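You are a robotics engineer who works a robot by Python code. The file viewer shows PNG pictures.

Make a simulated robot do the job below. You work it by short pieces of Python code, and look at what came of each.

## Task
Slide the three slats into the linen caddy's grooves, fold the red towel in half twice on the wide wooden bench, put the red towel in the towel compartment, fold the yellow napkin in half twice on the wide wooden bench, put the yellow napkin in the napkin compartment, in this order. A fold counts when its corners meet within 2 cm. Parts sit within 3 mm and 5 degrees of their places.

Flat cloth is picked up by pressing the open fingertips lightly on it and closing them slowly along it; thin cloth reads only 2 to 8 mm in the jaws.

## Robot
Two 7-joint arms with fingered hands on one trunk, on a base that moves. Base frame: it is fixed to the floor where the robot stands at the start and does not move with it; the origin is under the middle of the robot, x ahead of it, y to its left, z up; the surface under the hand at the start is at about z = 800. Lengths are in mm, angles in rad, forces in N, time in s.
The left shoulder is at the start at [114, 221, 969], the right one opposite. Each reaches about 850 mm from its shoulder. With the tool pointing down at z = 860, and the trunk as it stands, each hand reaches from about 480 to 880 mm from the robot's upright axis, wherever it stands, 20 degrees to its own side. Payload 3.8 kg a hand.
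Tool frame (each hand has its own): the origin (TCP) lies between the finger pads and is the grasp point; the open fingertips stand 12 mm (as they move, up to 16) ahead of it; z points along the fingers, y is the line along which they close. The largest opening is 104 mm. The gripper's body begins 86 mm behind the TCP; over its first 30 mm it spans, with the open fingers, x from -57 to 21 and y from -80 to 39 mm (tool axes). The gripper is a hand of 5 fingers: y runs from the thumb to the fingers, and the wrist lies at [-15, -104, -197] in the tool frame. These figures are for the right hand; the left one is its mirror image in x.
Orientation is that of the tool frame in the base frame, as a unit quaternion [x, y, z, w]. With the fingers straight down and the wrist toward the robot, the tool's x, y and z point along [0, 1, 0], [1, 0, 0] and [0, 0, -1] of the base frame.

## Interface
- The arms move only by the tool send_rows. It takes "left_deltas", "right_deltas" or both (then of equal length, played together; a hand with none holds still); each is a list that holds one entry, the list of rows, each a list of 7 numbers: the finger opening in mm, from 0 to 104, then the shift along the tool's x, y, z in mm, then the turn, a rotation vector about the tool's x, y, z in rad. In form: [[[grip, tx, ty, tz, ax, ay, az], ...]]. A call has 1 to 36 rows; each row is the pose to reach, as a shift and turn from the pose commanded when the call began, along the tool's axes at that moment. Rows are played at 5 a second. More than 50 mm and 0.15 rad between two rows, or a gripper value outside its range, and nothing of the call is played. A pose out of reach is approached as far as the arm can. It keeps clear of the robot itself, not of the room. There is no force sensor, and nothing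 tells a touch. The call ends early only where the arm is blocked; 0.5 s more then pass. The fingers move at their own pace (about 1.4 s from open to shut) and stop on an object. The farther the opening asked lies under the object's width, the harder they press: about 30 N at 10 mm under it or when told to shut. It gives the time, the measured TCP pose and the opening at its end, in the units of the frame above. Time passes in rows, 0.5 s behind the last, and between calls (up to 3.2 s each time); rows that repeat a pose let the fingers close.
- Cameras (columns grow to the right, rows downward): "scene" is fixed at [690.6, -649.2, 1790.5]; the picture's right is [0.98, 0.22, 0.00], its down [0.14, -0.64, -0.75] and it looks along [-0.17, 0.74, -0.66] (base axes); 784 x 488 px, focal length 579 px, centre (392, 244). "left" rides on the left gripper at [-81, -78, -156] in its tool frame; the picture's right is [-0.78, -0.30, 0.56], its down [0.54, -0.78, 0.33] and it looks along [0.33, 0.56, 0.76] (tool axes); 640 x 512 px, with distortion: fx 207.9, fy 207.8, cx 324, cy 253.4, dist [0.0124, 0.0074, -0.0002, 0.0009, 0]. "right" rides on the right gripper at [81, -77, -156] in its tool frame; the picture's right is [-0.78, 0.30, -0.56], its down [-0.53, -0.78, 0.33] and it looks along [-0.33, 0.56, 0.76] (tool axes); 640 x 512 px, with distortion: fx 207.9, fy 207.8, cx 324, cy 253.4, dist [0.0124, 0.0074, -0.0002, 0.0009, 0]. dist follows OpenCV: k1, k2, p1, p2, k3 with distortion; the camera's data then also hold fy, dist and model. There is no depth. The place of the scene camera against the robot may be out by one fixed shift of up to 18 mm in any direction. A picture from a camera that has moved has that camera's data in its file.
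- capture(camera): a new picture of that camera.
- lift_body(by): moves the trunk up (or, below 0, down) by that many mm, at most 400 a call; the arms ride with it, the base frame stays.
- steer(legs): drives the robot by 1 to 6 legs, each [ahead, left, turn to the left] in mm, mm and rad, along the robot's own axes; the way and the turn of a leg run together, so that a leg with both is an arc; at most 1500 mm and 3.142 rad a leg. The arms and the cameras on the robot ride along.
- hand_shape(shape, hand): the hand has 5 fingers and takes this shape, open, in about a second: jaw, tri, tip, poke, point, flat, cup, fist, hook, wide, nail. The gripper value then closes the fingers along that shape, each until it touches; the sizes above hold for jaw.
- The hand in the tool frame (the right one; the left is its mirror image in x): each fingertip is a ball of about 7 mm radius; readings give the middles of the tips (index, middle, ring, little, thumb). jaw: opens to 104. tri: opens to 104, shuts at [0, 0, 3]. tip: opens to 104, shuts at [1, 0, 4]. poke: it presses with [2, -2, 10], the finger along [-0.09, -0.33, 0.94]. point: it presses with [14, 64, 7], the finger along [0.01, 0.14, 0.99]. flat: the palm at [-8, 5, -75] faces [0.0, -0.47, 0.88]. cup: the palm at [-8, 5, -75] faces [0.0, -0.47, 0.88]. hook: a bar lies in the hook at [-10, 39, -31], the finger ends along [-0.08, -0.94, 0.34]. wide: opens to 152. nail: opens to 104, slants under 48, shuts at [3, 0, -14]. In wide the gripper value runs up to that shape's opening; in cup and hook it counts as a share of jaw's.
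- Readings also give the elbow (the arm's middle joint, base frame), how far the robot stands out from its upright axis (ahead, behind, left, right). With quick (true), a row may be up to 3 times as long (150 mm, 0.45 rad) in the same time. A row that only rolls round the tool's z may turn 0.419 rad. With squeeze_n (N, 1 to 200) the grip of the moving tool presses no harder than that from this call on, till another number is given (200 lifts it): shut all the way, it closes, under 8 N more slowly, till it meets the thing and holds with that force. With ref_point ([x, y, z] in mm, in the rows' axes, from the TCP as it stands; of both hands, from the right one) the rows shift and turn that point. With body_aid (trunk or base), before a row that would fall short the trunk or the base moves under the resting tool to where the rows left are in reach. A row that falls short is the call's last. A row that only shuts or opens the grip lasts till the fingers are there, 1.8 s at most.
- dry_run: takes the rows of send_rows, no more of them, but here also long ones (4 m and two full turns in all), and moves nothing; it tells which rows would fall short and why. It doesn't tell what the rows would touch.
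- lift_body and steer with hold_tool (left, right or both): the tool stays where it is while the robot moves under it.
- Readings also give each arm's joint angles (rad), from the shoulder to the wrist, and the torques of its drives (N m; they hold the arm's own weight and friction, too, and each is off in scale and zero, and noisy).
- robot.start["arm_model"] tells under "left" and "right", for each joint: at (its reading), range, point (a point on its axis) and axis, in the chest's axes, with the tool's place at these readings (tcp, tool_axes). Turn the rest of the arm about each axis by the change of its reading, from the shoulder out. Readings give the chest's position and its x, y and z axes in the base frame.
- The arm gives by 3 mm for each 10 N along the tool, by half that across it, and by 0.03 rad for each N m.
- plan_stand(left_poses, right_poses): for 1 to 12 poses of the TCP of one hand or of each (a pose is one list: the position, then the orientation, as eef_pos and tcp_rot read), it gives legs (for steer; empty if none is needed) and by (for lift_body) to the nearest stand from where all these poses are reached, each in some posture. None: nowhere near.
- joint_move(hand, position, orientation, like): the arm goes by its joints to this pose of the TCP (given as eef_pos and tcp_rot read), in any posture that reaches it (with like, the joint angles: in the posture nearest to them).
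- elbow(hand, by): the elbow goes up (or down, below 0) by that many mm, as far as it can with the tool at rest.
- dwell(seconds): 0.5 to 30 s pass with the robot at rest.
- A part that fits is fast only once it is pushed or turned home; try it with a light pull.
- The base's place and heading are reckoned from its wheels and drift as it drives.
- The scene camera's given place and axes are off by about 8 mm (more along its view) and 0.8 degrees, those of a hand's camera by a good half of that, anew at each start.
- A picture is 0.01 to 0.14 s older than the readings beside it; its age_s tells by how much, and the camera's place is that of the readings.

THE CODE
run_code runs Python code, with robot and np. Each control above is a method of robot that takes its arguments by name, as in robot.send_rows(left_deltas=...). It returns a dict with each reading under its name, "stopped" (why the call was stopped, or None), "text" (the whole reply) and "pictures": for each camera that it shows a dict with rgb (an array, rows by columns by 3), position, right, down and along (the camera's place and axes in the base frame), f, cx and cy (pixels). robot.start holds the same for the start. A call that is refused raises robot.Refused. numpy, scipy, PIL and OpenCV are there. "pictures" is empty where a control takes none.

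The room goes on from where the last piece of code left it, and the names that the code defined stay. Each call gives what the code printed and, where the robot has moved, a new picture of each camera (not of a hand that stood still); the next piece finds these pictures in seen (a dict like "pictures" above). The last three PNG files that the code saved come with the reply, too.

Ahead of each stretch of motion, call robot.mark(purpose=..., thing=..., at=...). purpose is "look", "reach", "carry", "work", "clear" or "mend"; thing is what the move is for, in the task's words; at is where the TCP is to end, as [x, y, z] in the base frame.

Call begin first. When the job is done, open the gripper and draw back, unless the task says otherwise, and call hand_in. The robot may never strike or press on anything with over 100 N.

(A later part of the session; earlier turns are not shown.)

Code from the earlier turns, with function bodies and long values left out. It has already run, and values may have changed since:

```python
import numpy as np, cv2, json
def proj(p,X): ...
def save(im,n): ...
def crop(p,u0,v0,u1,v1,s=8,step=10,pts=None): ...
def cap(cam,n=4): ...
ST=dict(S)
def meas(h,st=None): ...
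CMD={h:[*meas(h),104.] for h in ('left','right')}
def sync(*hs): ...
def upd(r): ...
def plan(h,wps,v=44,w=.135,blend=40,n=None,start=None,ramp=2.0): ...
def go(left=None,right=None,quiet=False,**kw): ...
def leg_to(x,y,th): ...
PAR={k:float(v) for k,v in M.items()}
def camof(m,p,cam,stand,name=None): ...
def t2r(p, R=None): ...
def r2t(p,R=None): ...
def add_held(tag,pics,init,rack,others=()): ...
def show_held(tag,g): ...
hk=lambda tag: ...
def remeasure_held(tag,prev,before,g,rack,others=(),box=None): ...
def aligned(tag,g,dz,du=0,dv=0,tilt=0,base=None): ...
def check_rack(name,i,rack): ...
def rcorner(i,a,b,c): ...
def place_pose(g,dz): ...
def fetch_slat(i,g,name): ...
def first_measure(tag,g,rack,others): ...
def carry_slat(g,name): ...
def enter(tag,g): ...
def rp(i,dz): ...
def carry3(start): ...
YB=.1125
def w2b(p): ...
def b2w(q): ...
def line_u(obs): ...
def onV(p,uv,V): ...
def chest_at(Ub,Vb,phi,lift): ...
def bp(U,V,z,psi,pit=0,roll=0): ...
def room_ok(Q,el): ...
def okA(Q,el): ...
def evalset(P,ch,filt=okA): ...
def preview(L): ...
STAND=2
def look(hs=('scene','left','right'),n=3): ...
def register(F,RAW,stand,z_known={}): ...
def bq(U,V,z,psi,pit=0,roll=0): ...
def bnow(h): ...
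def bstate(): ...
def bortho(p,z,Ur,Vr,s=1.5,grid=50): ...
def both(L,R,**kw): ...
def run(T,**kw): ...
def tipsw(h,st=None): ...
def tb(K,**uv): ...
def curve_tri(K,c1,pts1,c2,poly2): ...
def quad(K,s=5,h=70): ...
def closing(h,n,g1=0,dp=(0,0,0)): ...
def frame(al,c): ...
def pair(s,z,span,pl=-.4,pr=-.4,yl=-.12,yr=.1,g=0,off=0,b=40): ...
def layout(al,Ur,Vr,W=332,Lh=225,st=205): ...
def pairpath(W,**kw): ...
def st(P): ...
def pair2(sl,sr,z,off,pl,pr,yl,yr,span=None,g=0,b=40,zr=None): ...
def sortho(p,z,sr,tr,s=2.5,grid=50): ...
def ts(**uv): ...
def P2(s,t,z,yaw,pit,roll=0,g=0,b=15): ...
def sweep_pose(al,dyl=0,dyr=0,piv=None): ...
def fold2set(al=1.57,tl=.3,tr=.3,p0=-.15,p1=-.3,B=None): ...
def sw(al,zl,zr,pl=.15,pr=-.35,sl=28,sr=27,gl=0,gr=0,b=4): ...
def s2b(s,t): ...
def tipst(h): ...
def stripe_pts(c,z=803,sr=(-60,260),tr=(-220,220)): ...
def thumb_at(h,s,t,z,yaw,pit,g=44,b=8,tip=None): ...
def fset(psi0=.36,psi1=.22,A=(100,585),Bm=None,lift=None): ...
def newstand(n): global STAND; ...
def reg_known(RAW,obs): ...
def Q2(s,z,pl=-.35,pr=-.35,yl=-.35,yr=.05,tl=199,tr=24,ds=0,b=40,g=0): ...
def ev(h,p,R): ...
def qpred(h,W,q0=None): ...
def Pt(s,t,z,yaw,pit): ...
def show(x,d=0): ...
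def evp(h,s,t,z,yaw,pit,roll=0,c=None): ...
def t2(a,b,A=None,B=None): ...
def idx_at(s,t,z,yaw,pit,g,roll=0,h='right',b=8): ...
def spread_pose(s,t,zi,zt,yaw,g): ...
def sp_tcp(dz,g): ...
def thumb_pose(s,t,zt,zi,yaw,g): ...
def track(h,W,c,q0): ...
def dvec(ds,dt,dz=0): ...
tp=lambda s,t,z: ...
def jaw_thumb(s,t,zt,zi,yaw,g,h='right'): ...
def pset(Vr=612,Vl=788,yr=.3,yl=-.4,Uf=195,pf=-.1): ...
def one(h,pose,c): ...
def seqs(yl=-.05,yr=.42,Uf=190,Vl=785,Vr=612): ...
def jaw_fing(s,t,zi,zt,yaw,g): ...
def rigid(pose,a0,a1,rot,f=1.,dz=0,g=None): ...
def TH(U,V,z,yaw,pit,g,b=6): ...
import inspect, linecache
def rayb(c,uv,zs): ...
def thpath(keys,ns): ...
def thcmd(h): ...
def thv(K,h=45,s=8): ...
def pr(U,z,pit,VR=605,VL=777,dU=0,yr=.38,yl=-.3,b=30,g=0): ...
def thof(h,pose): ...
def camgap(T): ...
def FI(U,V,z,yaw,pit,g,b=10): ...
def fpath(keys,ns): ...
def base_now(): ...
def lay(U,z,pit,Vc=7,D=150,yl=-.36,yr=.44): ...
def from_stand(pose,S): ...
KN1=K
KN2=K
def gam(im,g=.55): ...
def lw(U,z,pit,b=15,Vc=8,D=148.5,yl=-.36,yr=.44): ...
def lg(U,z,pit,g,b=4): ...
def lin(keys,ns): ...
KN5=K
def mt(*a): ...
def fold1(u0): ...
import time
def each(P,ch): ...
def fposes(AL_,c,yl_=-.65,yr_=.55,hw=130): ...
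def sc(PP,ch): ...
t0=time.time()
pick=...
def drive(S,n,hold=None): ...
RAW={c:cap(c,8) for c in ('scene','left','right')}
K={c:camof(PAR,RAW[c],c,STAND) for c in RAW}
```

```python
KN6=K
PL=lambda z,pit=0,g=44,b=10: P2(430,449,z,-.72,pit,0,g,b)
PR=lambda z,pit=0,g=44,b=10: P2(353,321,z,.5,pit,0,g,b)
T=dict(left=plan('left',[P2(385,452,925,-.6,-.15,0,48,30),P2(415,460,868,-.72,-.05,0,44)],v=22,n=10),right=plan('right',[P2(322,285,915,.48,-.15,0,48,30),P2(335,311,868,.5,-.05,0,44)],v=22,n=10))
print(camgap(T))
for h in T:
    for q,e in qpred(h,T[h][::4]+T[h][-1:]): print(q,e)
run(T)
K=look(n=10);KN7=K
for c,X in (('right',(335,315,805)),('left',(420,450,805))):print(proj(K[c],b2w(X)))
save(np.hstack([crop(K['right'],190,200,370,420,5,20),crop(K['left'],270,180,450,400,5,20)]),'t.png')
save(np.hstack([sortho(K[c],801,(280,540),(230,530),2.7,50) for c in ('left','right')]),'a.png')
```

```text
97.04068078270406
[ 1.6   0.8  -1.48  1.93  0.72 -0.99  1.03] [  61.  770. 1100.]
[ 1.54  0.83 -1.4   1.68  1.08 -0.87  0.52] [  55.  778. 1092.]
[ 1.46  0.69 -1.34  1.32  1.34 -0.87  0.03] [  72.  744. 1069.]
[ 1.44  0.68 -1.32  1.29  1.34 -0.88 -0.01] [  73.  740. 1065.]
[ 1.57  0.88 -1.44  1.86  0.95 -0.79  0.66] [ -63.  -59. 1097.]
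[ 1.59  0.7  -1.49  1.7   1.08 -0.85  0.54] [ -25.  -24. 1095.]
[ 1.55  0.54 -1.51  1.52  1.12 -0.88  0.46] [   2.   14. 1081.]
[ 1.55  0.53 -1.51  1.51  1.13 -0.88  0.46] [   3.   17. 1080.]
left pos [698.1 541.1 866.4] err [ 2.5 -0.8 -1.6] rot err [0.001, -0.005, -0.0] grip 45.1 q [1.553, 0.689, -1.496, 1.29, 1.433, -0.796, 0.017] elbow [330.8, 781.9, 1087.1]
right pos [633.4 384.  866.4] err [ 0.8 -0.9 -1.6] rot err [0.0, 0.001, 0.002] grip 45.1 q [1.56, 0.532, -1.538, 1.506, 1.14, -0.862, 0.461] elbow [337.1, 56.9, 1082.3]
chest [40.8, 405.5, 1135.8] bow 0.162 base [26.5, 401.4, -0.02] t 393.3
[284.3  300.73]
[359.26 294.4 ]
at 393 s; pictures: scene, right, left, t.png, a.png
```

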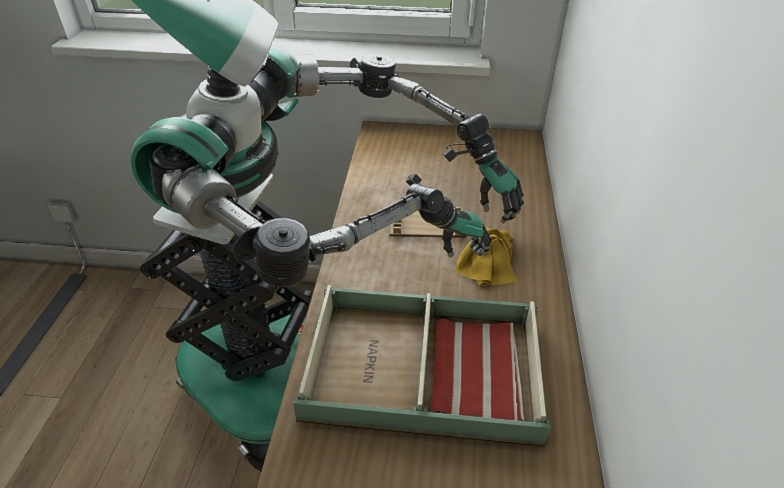

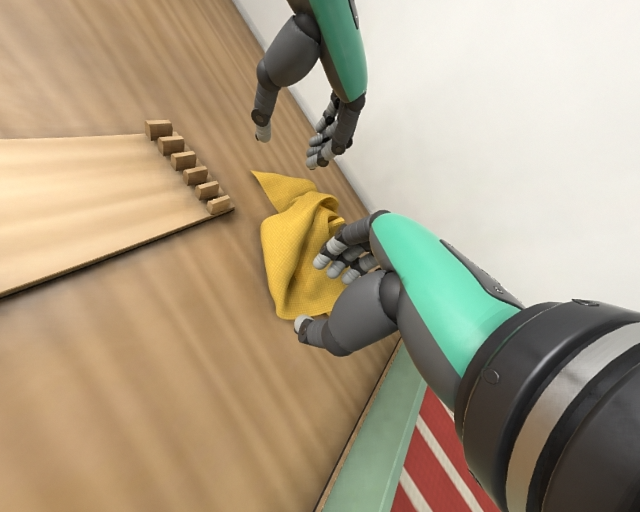

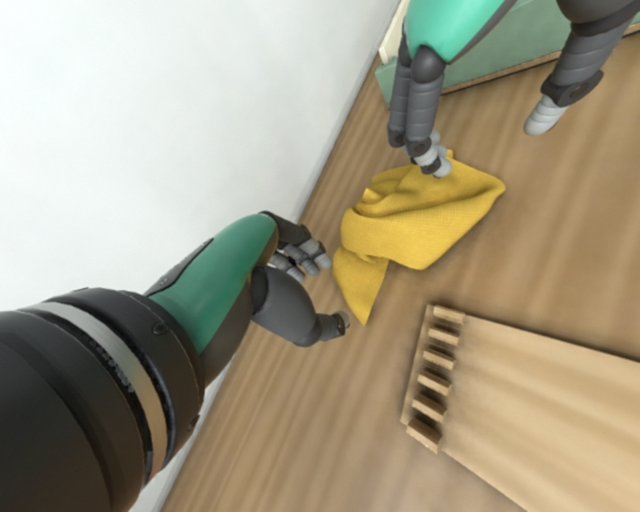

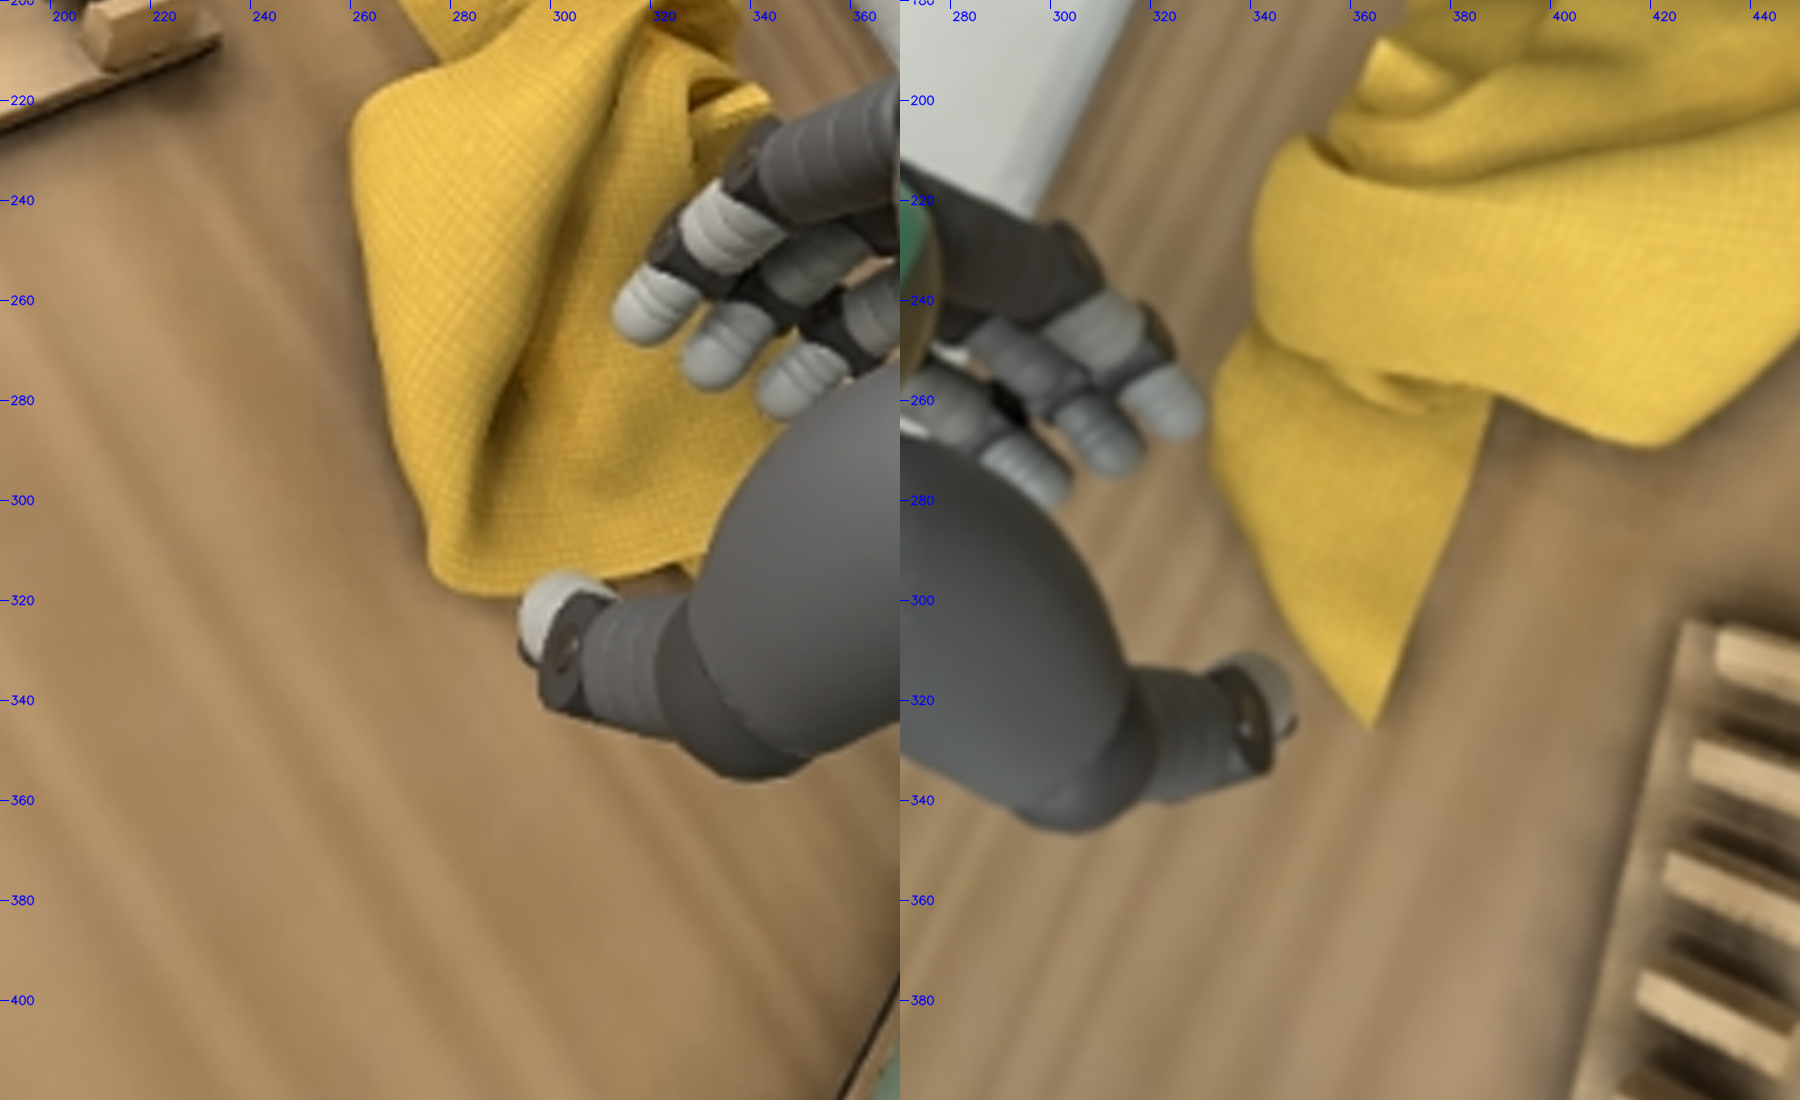

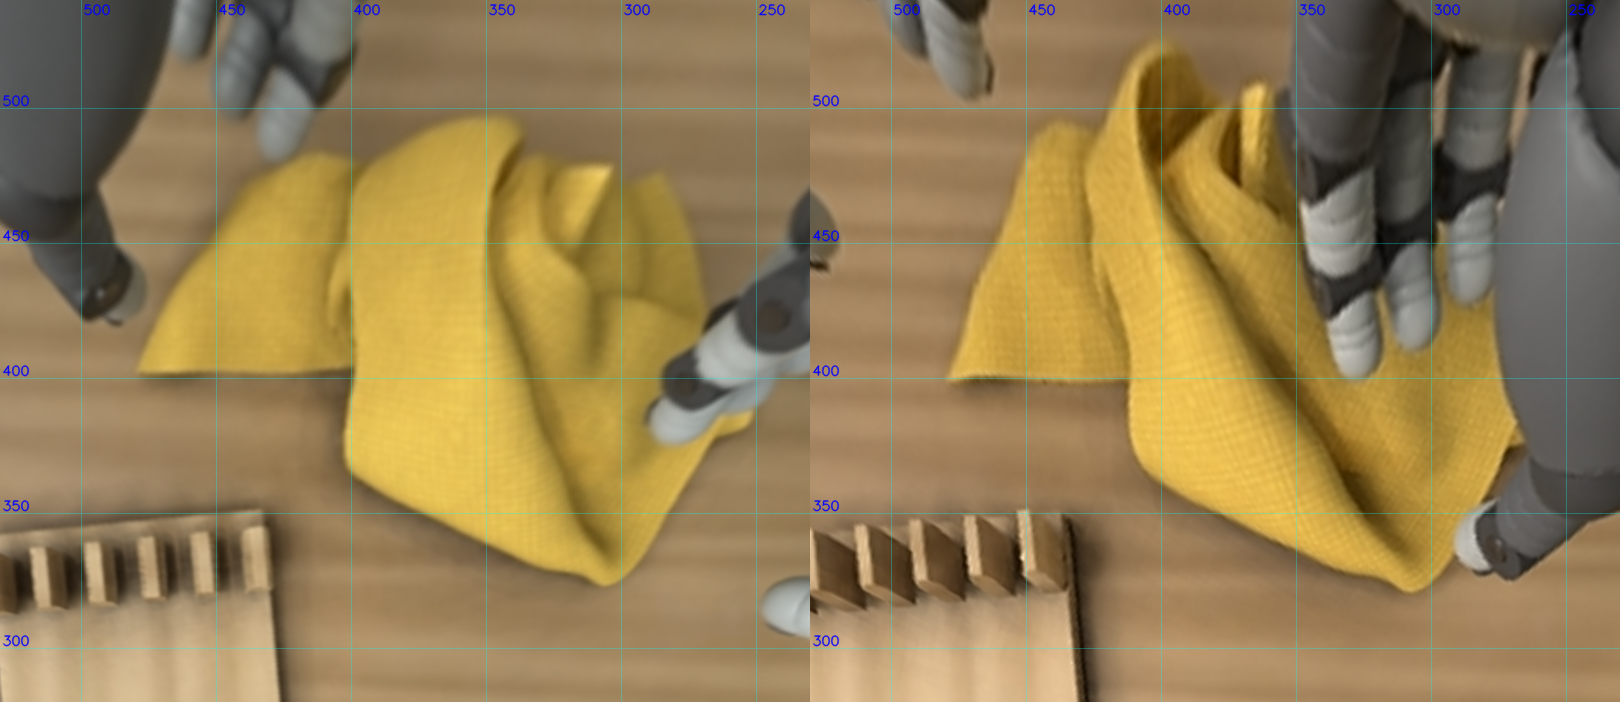

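```python
K=look(n=24);KN7=K
def hp(im,s=3,k=5):
    g=im.astype(np.float32).mean(2);h=g-cv2.GaussianBlur(g,(0,0),s);return np.dstack([np.clip(128+k*h+.3*(g-150),0,255)]*3).astype(np.uint8)
def hpc(k,u0,v0,u1,v1,s,kk=7):
    im=cv2.resize(k['rgb'][v0:v1,u0:u1],None,fx=s,fy=s,interpolation=cv2.INTER_CUBIC);return hp(im,1.6*s,kk)
save(hpc(K['right'],240,160,350,330,8),'t.png')
save(hpc(K['left'],325,145,515,330,7,10),'a.png')
save(gam(crop(K['left'],325,145,515,330,7,10),1.3),'b.png')
```

```text
at 393 s; pictures: t.png, a.png, b.png
```

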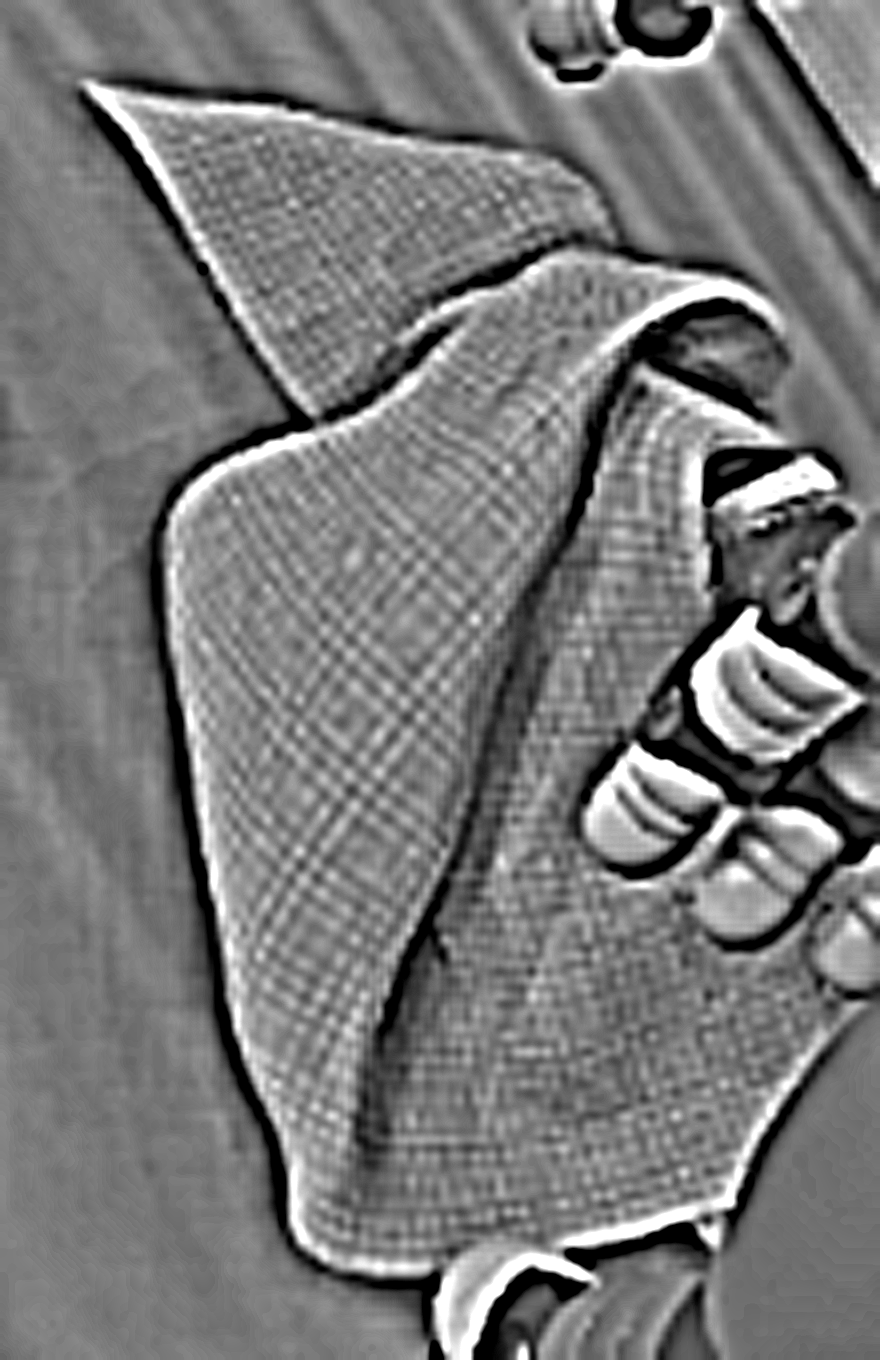

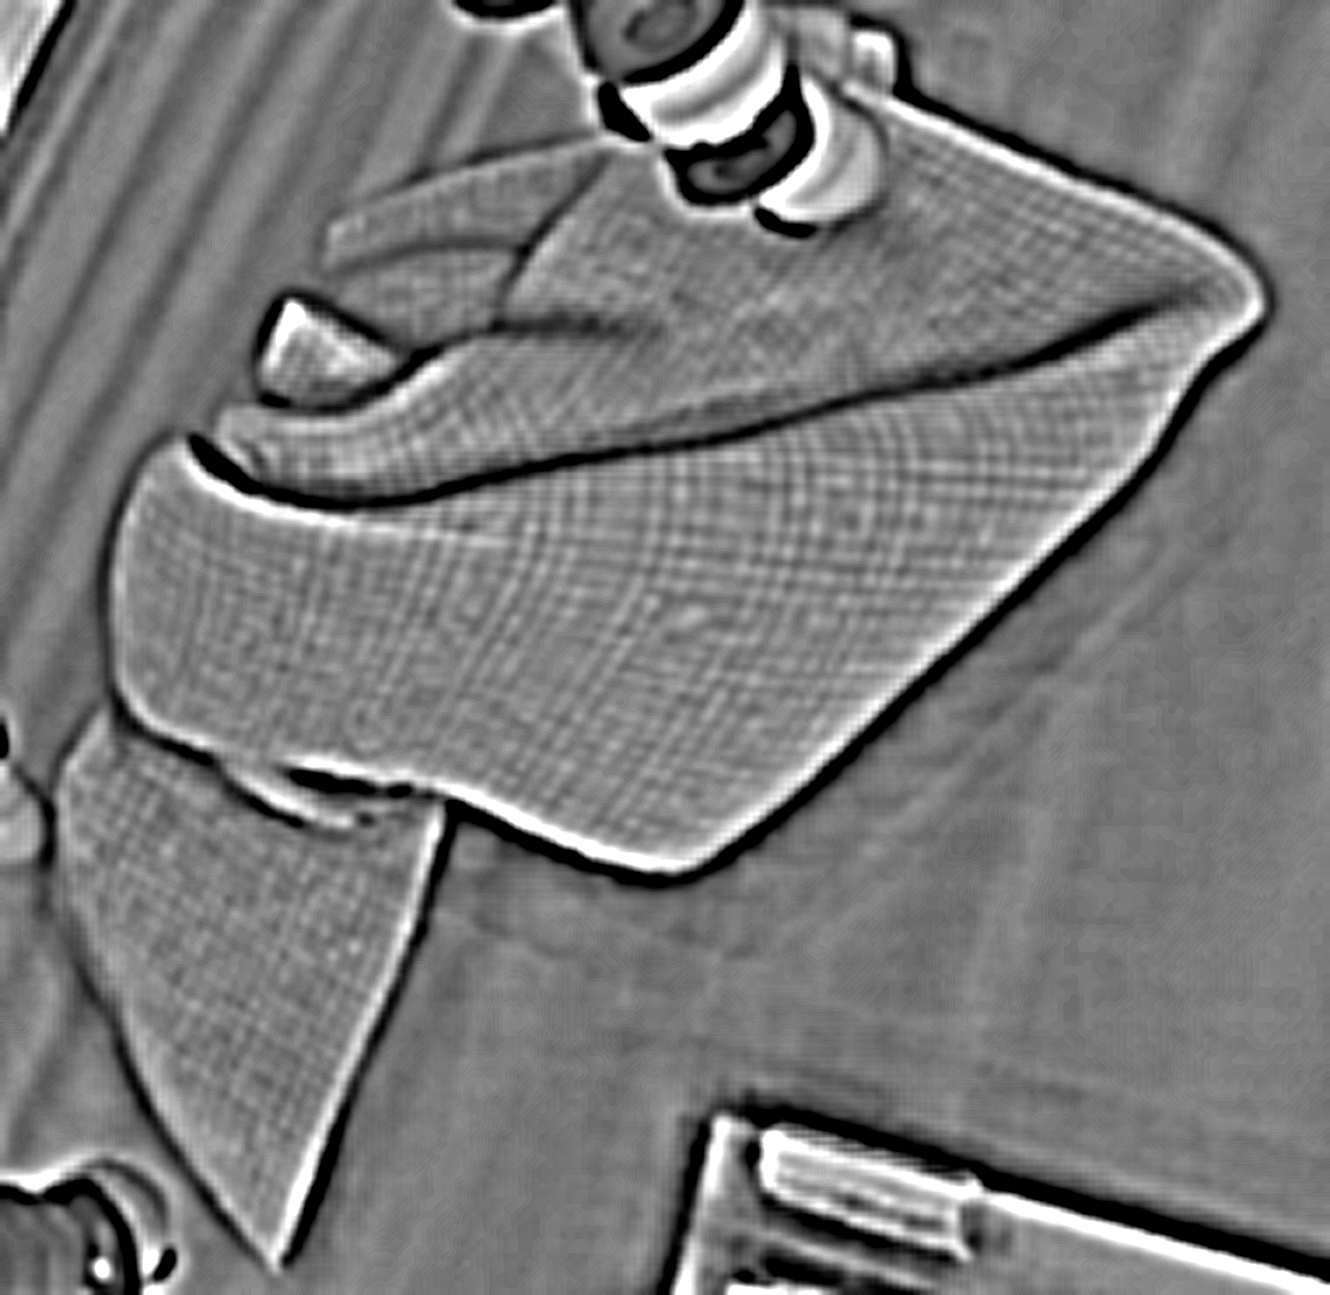

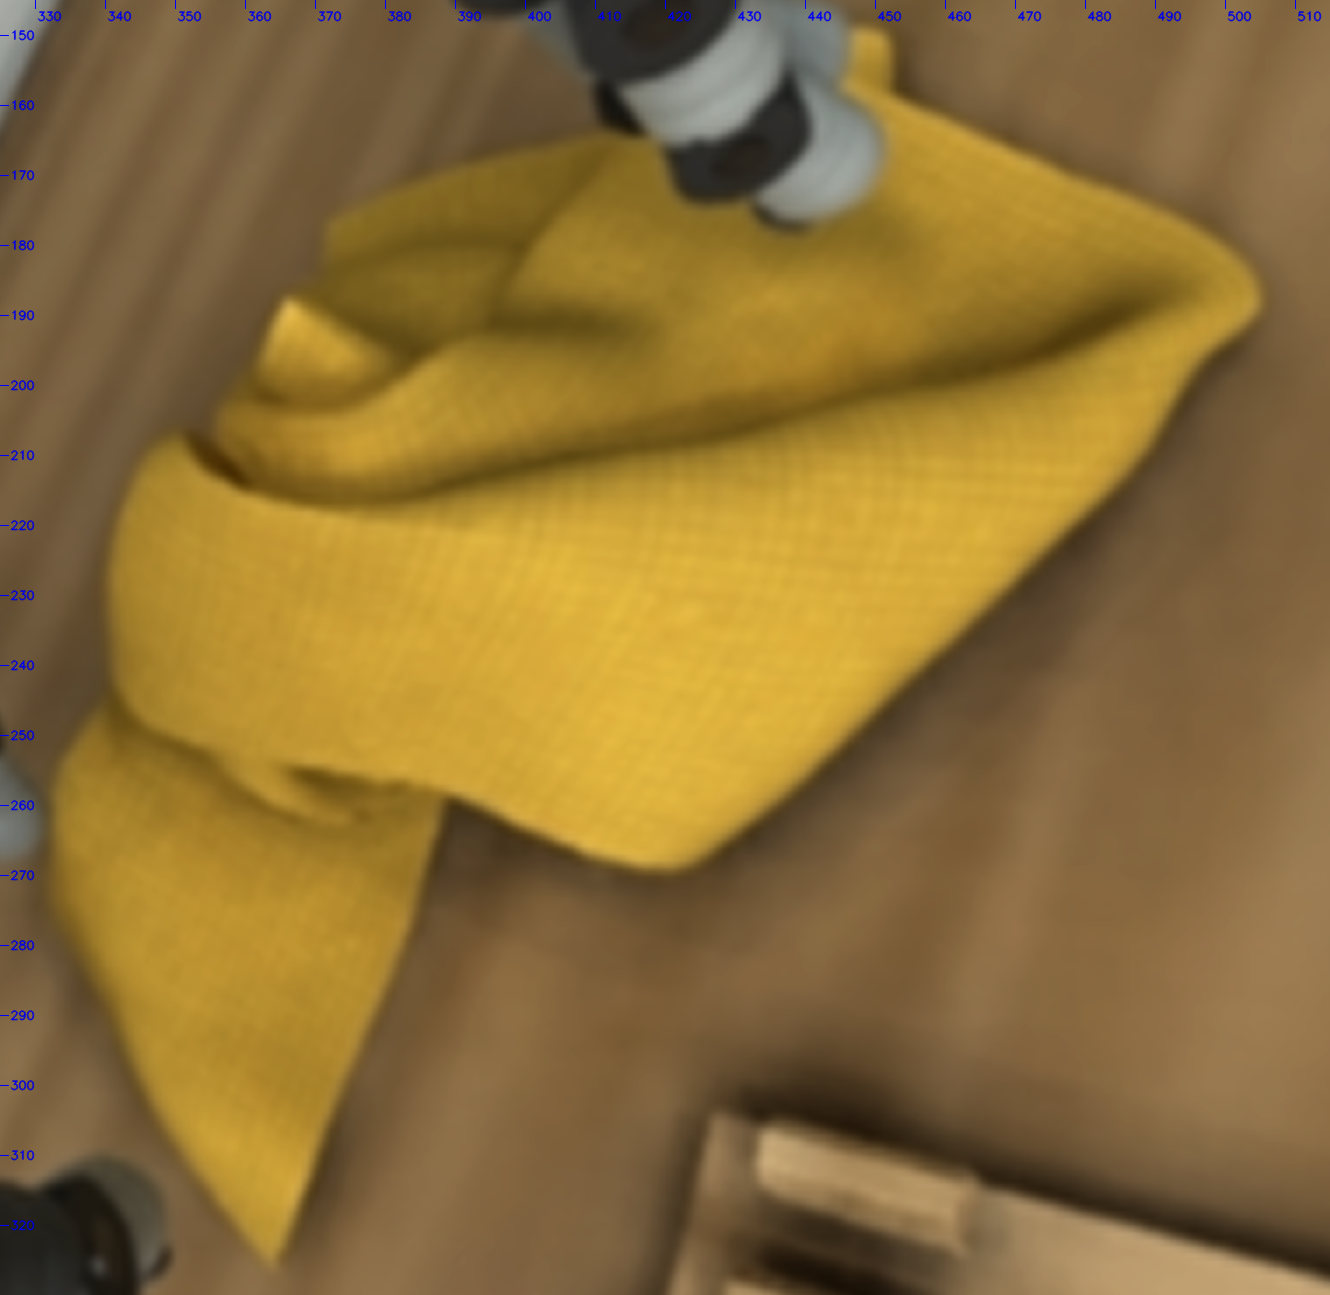

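```python
def oimg(k,z,Ur,Vr,s):
    uu=Ur[1]-np.arange(int((Ur[1]-Ur[0])*s))/s;vv=Vr[1]-np.arange(int((Vr[1]-Vr[0])*s))/s
    Vv,Uu=np.meshgrid(vv,uu);uv=np.nan_to_num(proj(k,b2w(np.dstack([Uu,Vv,np.full(Uu.shape,float(z))]).reshape(-1,3))),nan=-1e4).reshape(*Uu.shape,2).astype(np.float32)
    return cv2.remap(np.ascontiguousarray(k['rgb']),uv[...,0],uv[...,1],cv2.INTER_CUBIC)
def yellow(im):
    im=im.astype(float);return (im[...,2]<.5*im[...,0])&(im[...,1]>.62*im[...,0])&(im[...,0]>40)
def woodm(im):
    im=im.astype(float);r=im[...,2]/(im[...,0]+1);return (r>.52)&(r<.8)&(im[...,0]>im[...,1]*1.08)
views=[KN7['left'],KN7['right'],KN6['left'],KN6['right'],KN5['left'],KN2['left'],KN2['right'],KN1['right'],KN1['scene']]
Ur,Vr=(380,500),(380,500);top=np.zeros((240,240))
for z in range(800,880,2):
    free=np.zeros((240,240),int)
    for k in views: free+=woodm(cv2.GaussianBlur(oimg(k,z,Ur,Vr,2),(0,0),1))
    top[free==0]=z
print('V:',list(range(480,399,-10)))
for U_ in range(480,399,-10): print(U_,[int(top[(500-U_)*2,(500-V_)*2]) for V_ in range(480,399,-10)])
print(w2b(K['left']['position']),w2b(K['right']['position']))
print(tb(K,left=(364,326.5),right=(250,170)),tb(K,left=(388.5,259),right=(279,212)))
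```

```text
V: [480, 470, 460, 450, 440, 430, 420, 410, 400]
480 [0, 0, 0, 0, 0, 0, 0, 0, 0]
470 [0, 0, 0, 0, 800, 806, 0, 0, 0]
460 [0, 0, 0, 0, 814, 820, 826, 828, 826]
450 [0, 0, 0, 0, 822, 832, 838, 836, 842]
440 [0, 0, 806, 804, 822, 830, 840, 846, 850]
430 [0, 0, 0, 810, 824, 832, 838, 846, 854]
420 [0, 0, 800, 816, 820, 830, 840, 850, 858]
410 [0, 802, 806, 816, 824, 830, 836, 846, 856]
400 [0, 0, 802, 812, 822, 828, 836, 842, 848]
[ 296.85  456.42 1021.31] [ 226.53  336.99 1017.14]
(array([402.5, 480.8, 798.2]), [[0.6, 0.8], [0.8, 0.1]]) (array([392.1, 406. , 817.9]), [[2.9, 2.8], [3.4, -0.4]])
at 393 s; pictures: none, as the robot has not moved
```

```python
robot.mark(purpose='reach',thing='yellow napkin',at=t2r(b2w([430,447,809])).round().tolist())
Lp=plan('left',[P2(428,449,840,-.85,0,0,40,12),P2(429,448,810,-.85,0,0,40)],v=14,w=.07)
print(len(Lp),camgap(dict(left=Lp,right=[CMD['right']]*len(Lp))),qpred('left',Lp[-1:]))
run(dict(left=Lp))
print(w2b(tipsw('left')).round(1).tolist())
K=look(n=4)
ims=[]
for c in ('left','right'):
    u=proj(K[c],r2t(meas('left')[0])).astype(int);ims.append(crop(K[c],u[0]-55,u[1]-55,u[0]+55,u[1]+55,8,10))
save(np.hstack(ims),'t.png')
```

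```text
7 137.49469973828442 [(array([ 1.44,  0.52, -1.41,  1.  ,  1.55, -0.82, -0.34]), array([  88.,  696., 1056.]))]
left pos [712.2 529.6 813.9] err [ 1.4 -1.9  3.9] rot err [-0.003, -0.008, 0.003] grip 40.6 q [1.457, 0.524, -1.443, 1.005, 1.571, -0.805, -0.328] elbow [344.7, 740.2, 1061.4]
chest [40.3, 405.4, 1135.9] bow 0.161 base [26.5, 401.4, -0.02] t 395.1
[[443.4, 421.3, 810.2], [456.9, 433.7, 811.2], [469.6, 443.2, 813.4], [481.8, 450.7, 826.7], [411.4, 466.5, 811.5]]
at 395 s; pictures: scene, left, t.png
```

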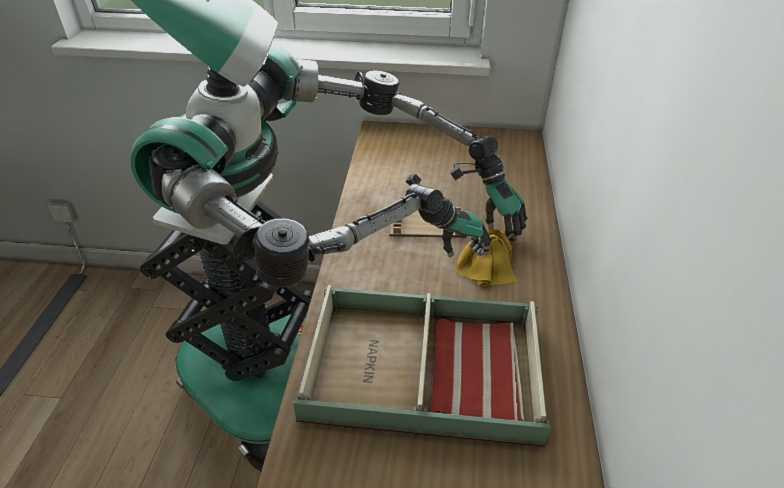

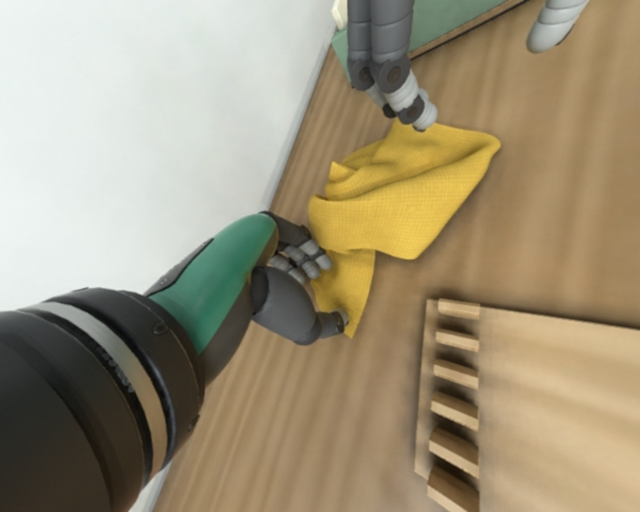

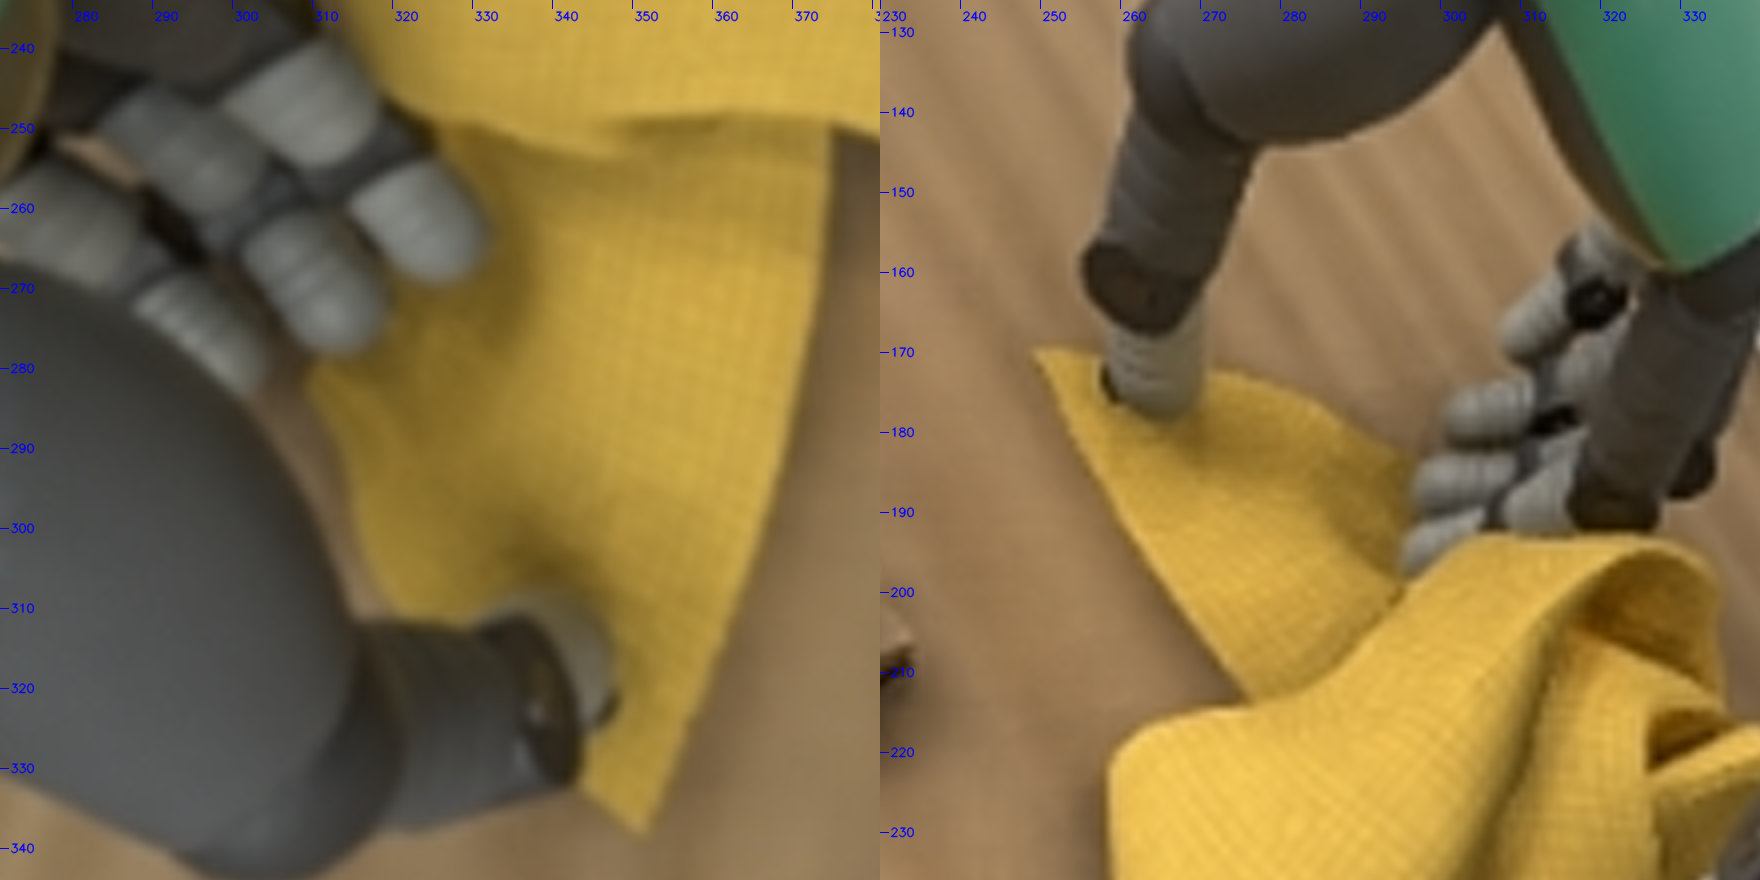

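```python
th=thcmd('left');print(th)
Lp=thpath([(*th,-.85,0,40),(th[0]-1,th[1]+1,804.8,-.85,-.09,40)],[2])
go(left=Lp+Lp[-1:]);print(w2b(tipsw('left')).round(1).tolist())
e=np.array([np.cos(-.85),np.sin(-.85)]);a=np.array([th[0]-1,th[1]+1]);b=a+e*14
Lp=thpath([(*a,804.8,-.85,-.09,40),(*b,805.3,-.85,-.14,0)],[9])
go(left=Lp);print(w2b(tipsw('left')).round(1).tolist())
K=look(n=4)
ims=[]
for c in ('left','right'):
    u=proj(K[c],r2t(meas('left')[0])).astype(int);ims.append(crop(K[c],u[0]-55,u[1]-55,u[0]+55,u[1]+55,8,10))
save(np.hstack(ims),'t.png')
```

```text
[410.9 468.6 807.2]
left pos [711.9 530.7 814.2] err [ 2.4 -1.9  4.1] rot err [-0.0, -0.004, 0.004] grip 40.5 q [1.435, 0.593, -1.449, 1.093, 1.597, -0.705, -0.335] elbow [338.5, 760.3, 1056.3]
chest [40.3, 405.5, 1135.5] bow 0.161 base [26.5, 401.4, -0.02] t 395.9
[[443.4, 422.3, 812.8], [457.0, 435.5, 813.0], [469.4, 444.4, 816.1], [480.9, 452.8, 829.5], [411.5, 466.6, 809.5]]
left pos [706.3 536.1 811.3] err [ 1.4 -0.6  2.2] rot err [0.004, 0.0, 0.003] grip 4.3 q [1.403, 0.644, -1.435, 1.159, 1.592, -0.648, -0.337] elbow [323.6, 775.7, 1050.1]
chest [40.6, 405.3, 1135.5] bow 0.162 base [26.5, 401.4, -0.02] t 398.2
[[429.0, 445.7, 810.5], [433.5, 458.4, 811.5], [449.4, 467.9, 810.7], [459.9, 478.3, 823.6], [426.8, 449.6, 814.2]]
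at 398 s; pictures: scene, left, t.png
```

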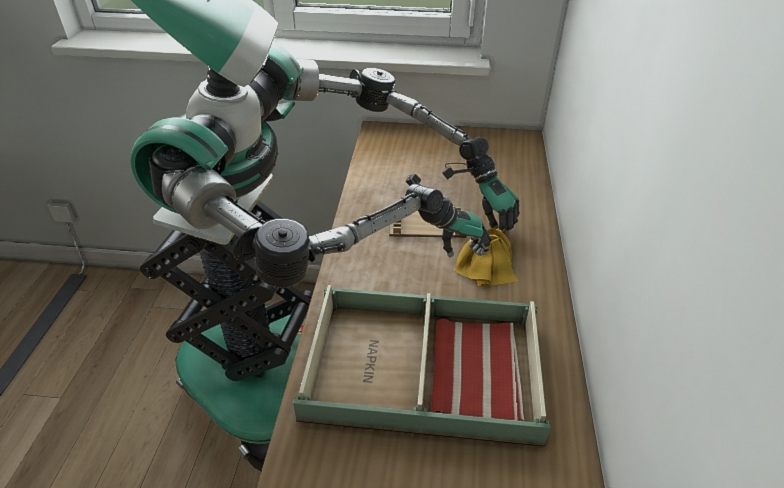

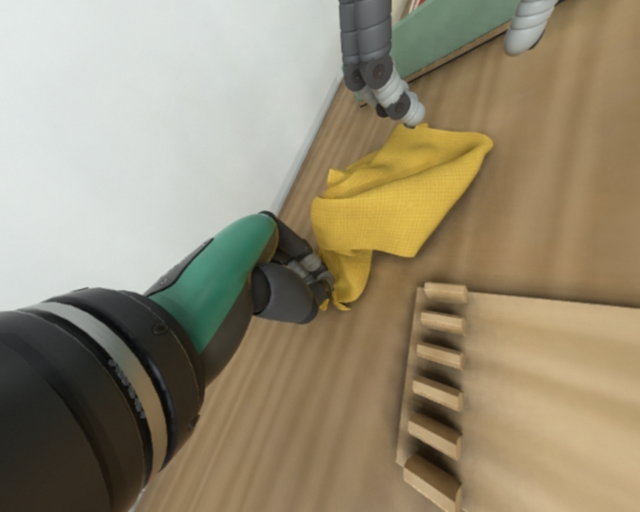

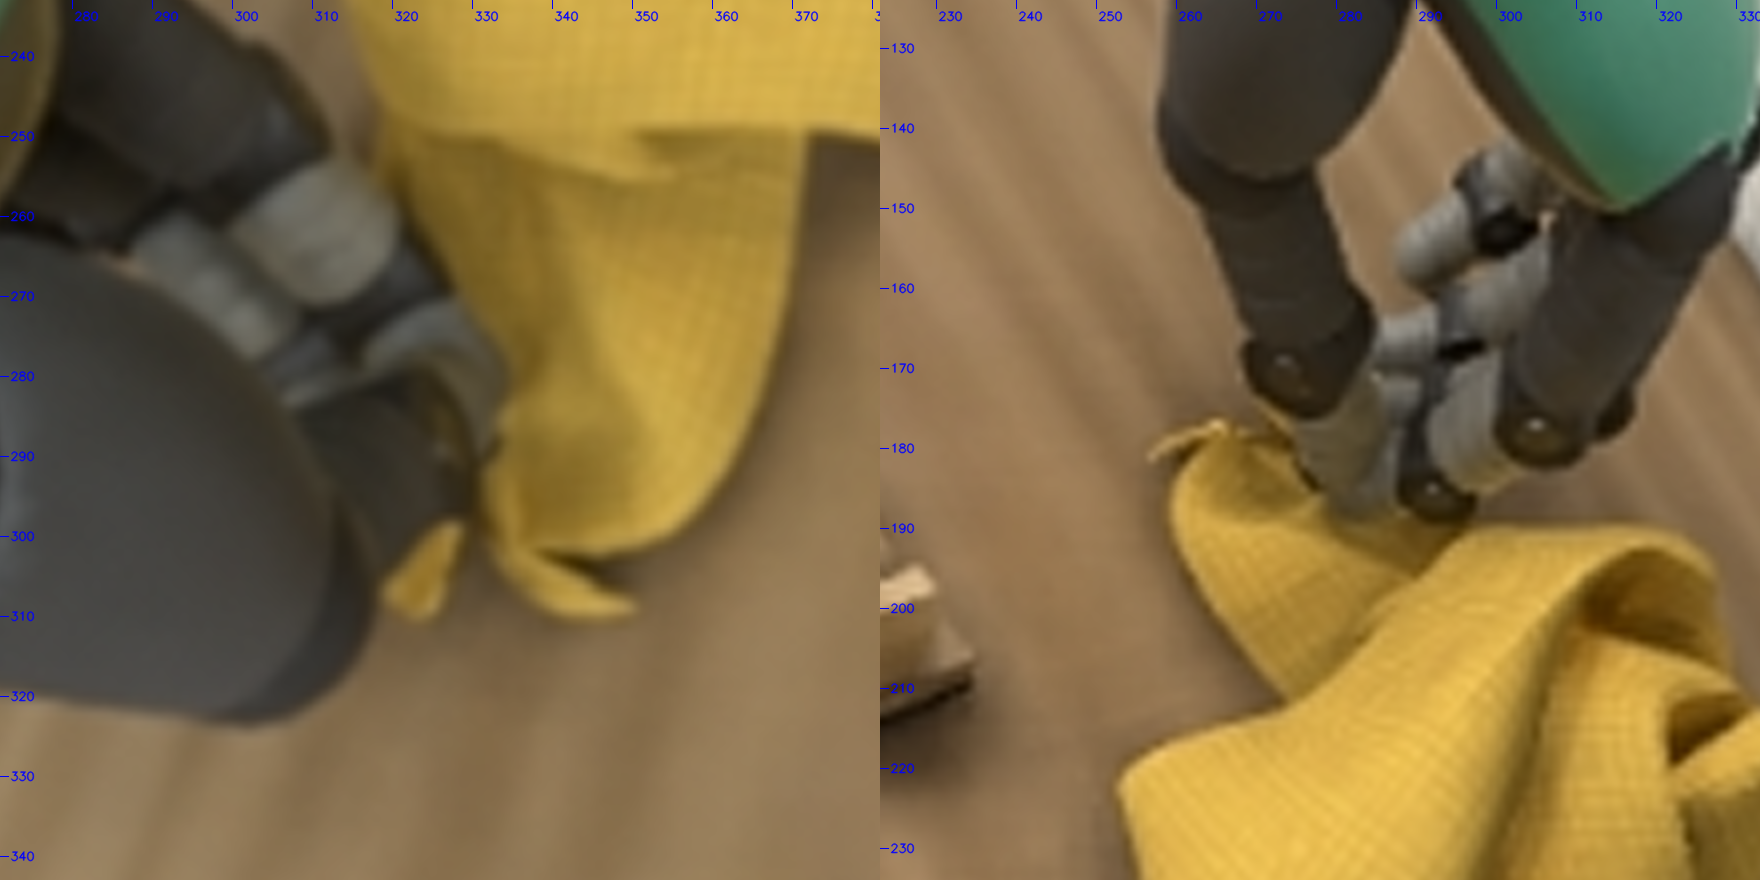

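```python
robot.mark(purpose='work',thing='yellow napkin',at=t2r(b2w([330,400,1270])).round().tolist())
Lp=plan('left',[P2(418,452,872,-.8,-.18,0,0)],v=16)
go(left=Lp);print(w2b(tipsw('left')).round(1).tolist(),ST['left_fingertips'])
K=look(n=4)
ims=[]
for c in ('left','right'):
    u=proj(K[c],r2t(meas('left')[0])).astype(int);ims.append(crop(K[c],u[0]-55,u[1]-55,u[0]+55,u[1]+55,8,10))
save(np.hstack(ims),'t.png')
```

```text
left pos [701.8 533.  872. ] err [ 2.3 -1.2  0. ] rot err [-0.004, 0.001, 0.001] grip 0.0 q [1.499, 0.738, -1.449, 1.332, 1.508, -0.672, -0.131] elbow [319.3, 794.1, 1078.2]
chest [40.0, 405.7, 1134.6] bow 0.163 base [26.5, 401.4, -0.02] t 399.9
[[421.0, 439.9, 869.6], [424.5, 458.8, 872.0], [441.7, 468.6, 870.7], [451.5, 479.6, 884.5], [422.4, 444.6, 875.3]] [[-6.8, 7.6, 3.9], [8.9, -2.9, -0.6], [28.1, 1.8, 1.5], [42.7, 3.3, -12.3], [-2.5, 6.3, -2.2]]
at 400 s; pictures: scene, left, t.png
```

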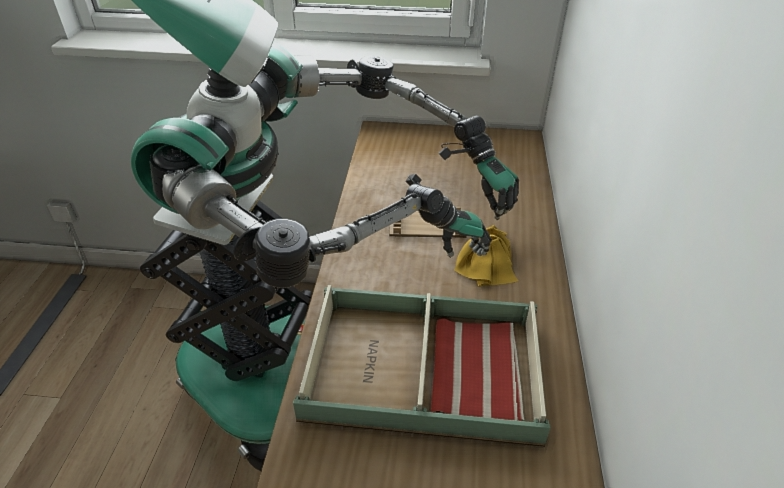

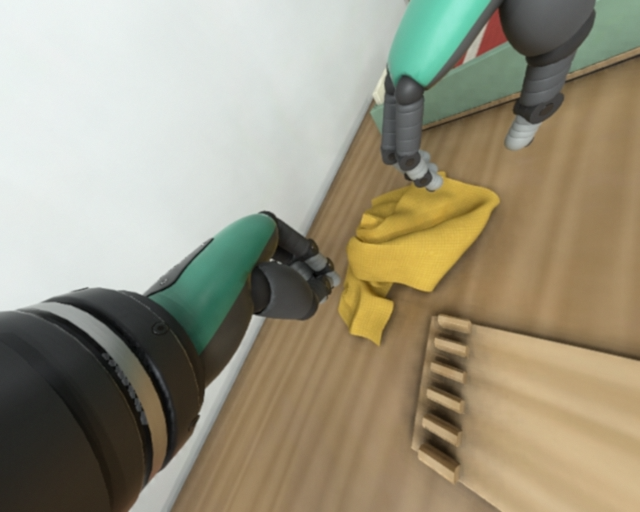

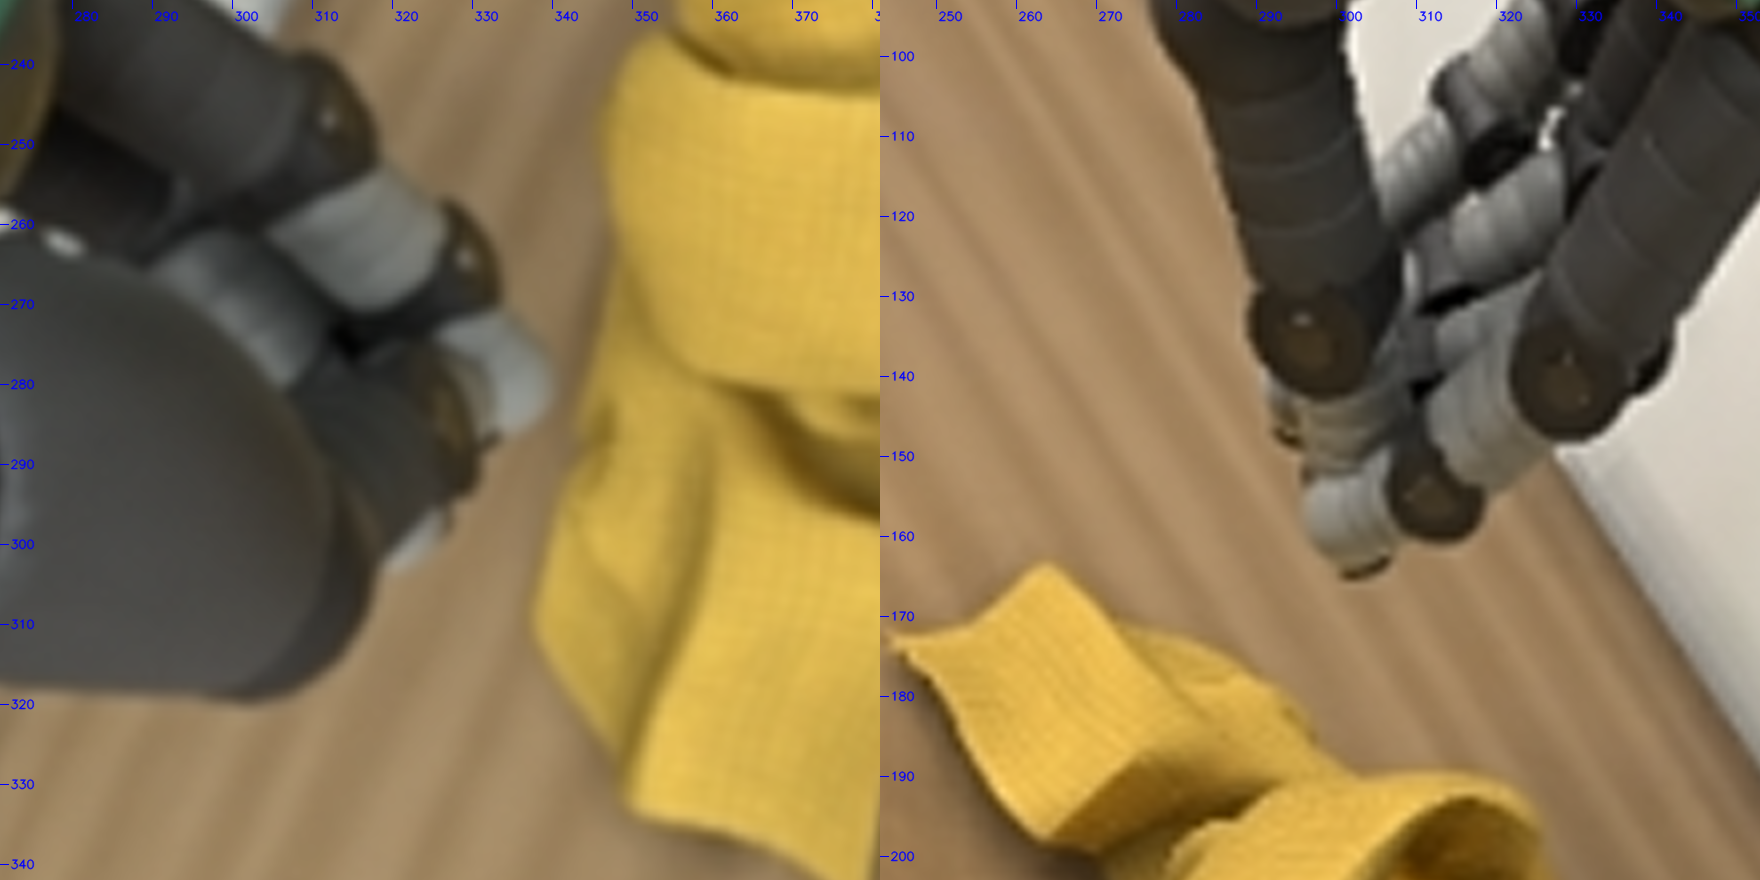

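```python
K=look(n=20);KN8=K
save(np.hstack([crop(K['left'],325,255,425,355,9,10),crop(K['right'],230,145,330,245,9,10)]),'t.png')
save(np.hstack([hpc(K['left'],325,255,425,355,9,10),hpc(K['right'],230,145,330,245,9,7)]),'a.png')
save(np.hstack([sortho(K[c],803,(340,500),(370,520),4,20) for c in ('left','right','scene')]),'b.png')
```

```text
at 400 s; pictures: t.png, a.png, b.png
```

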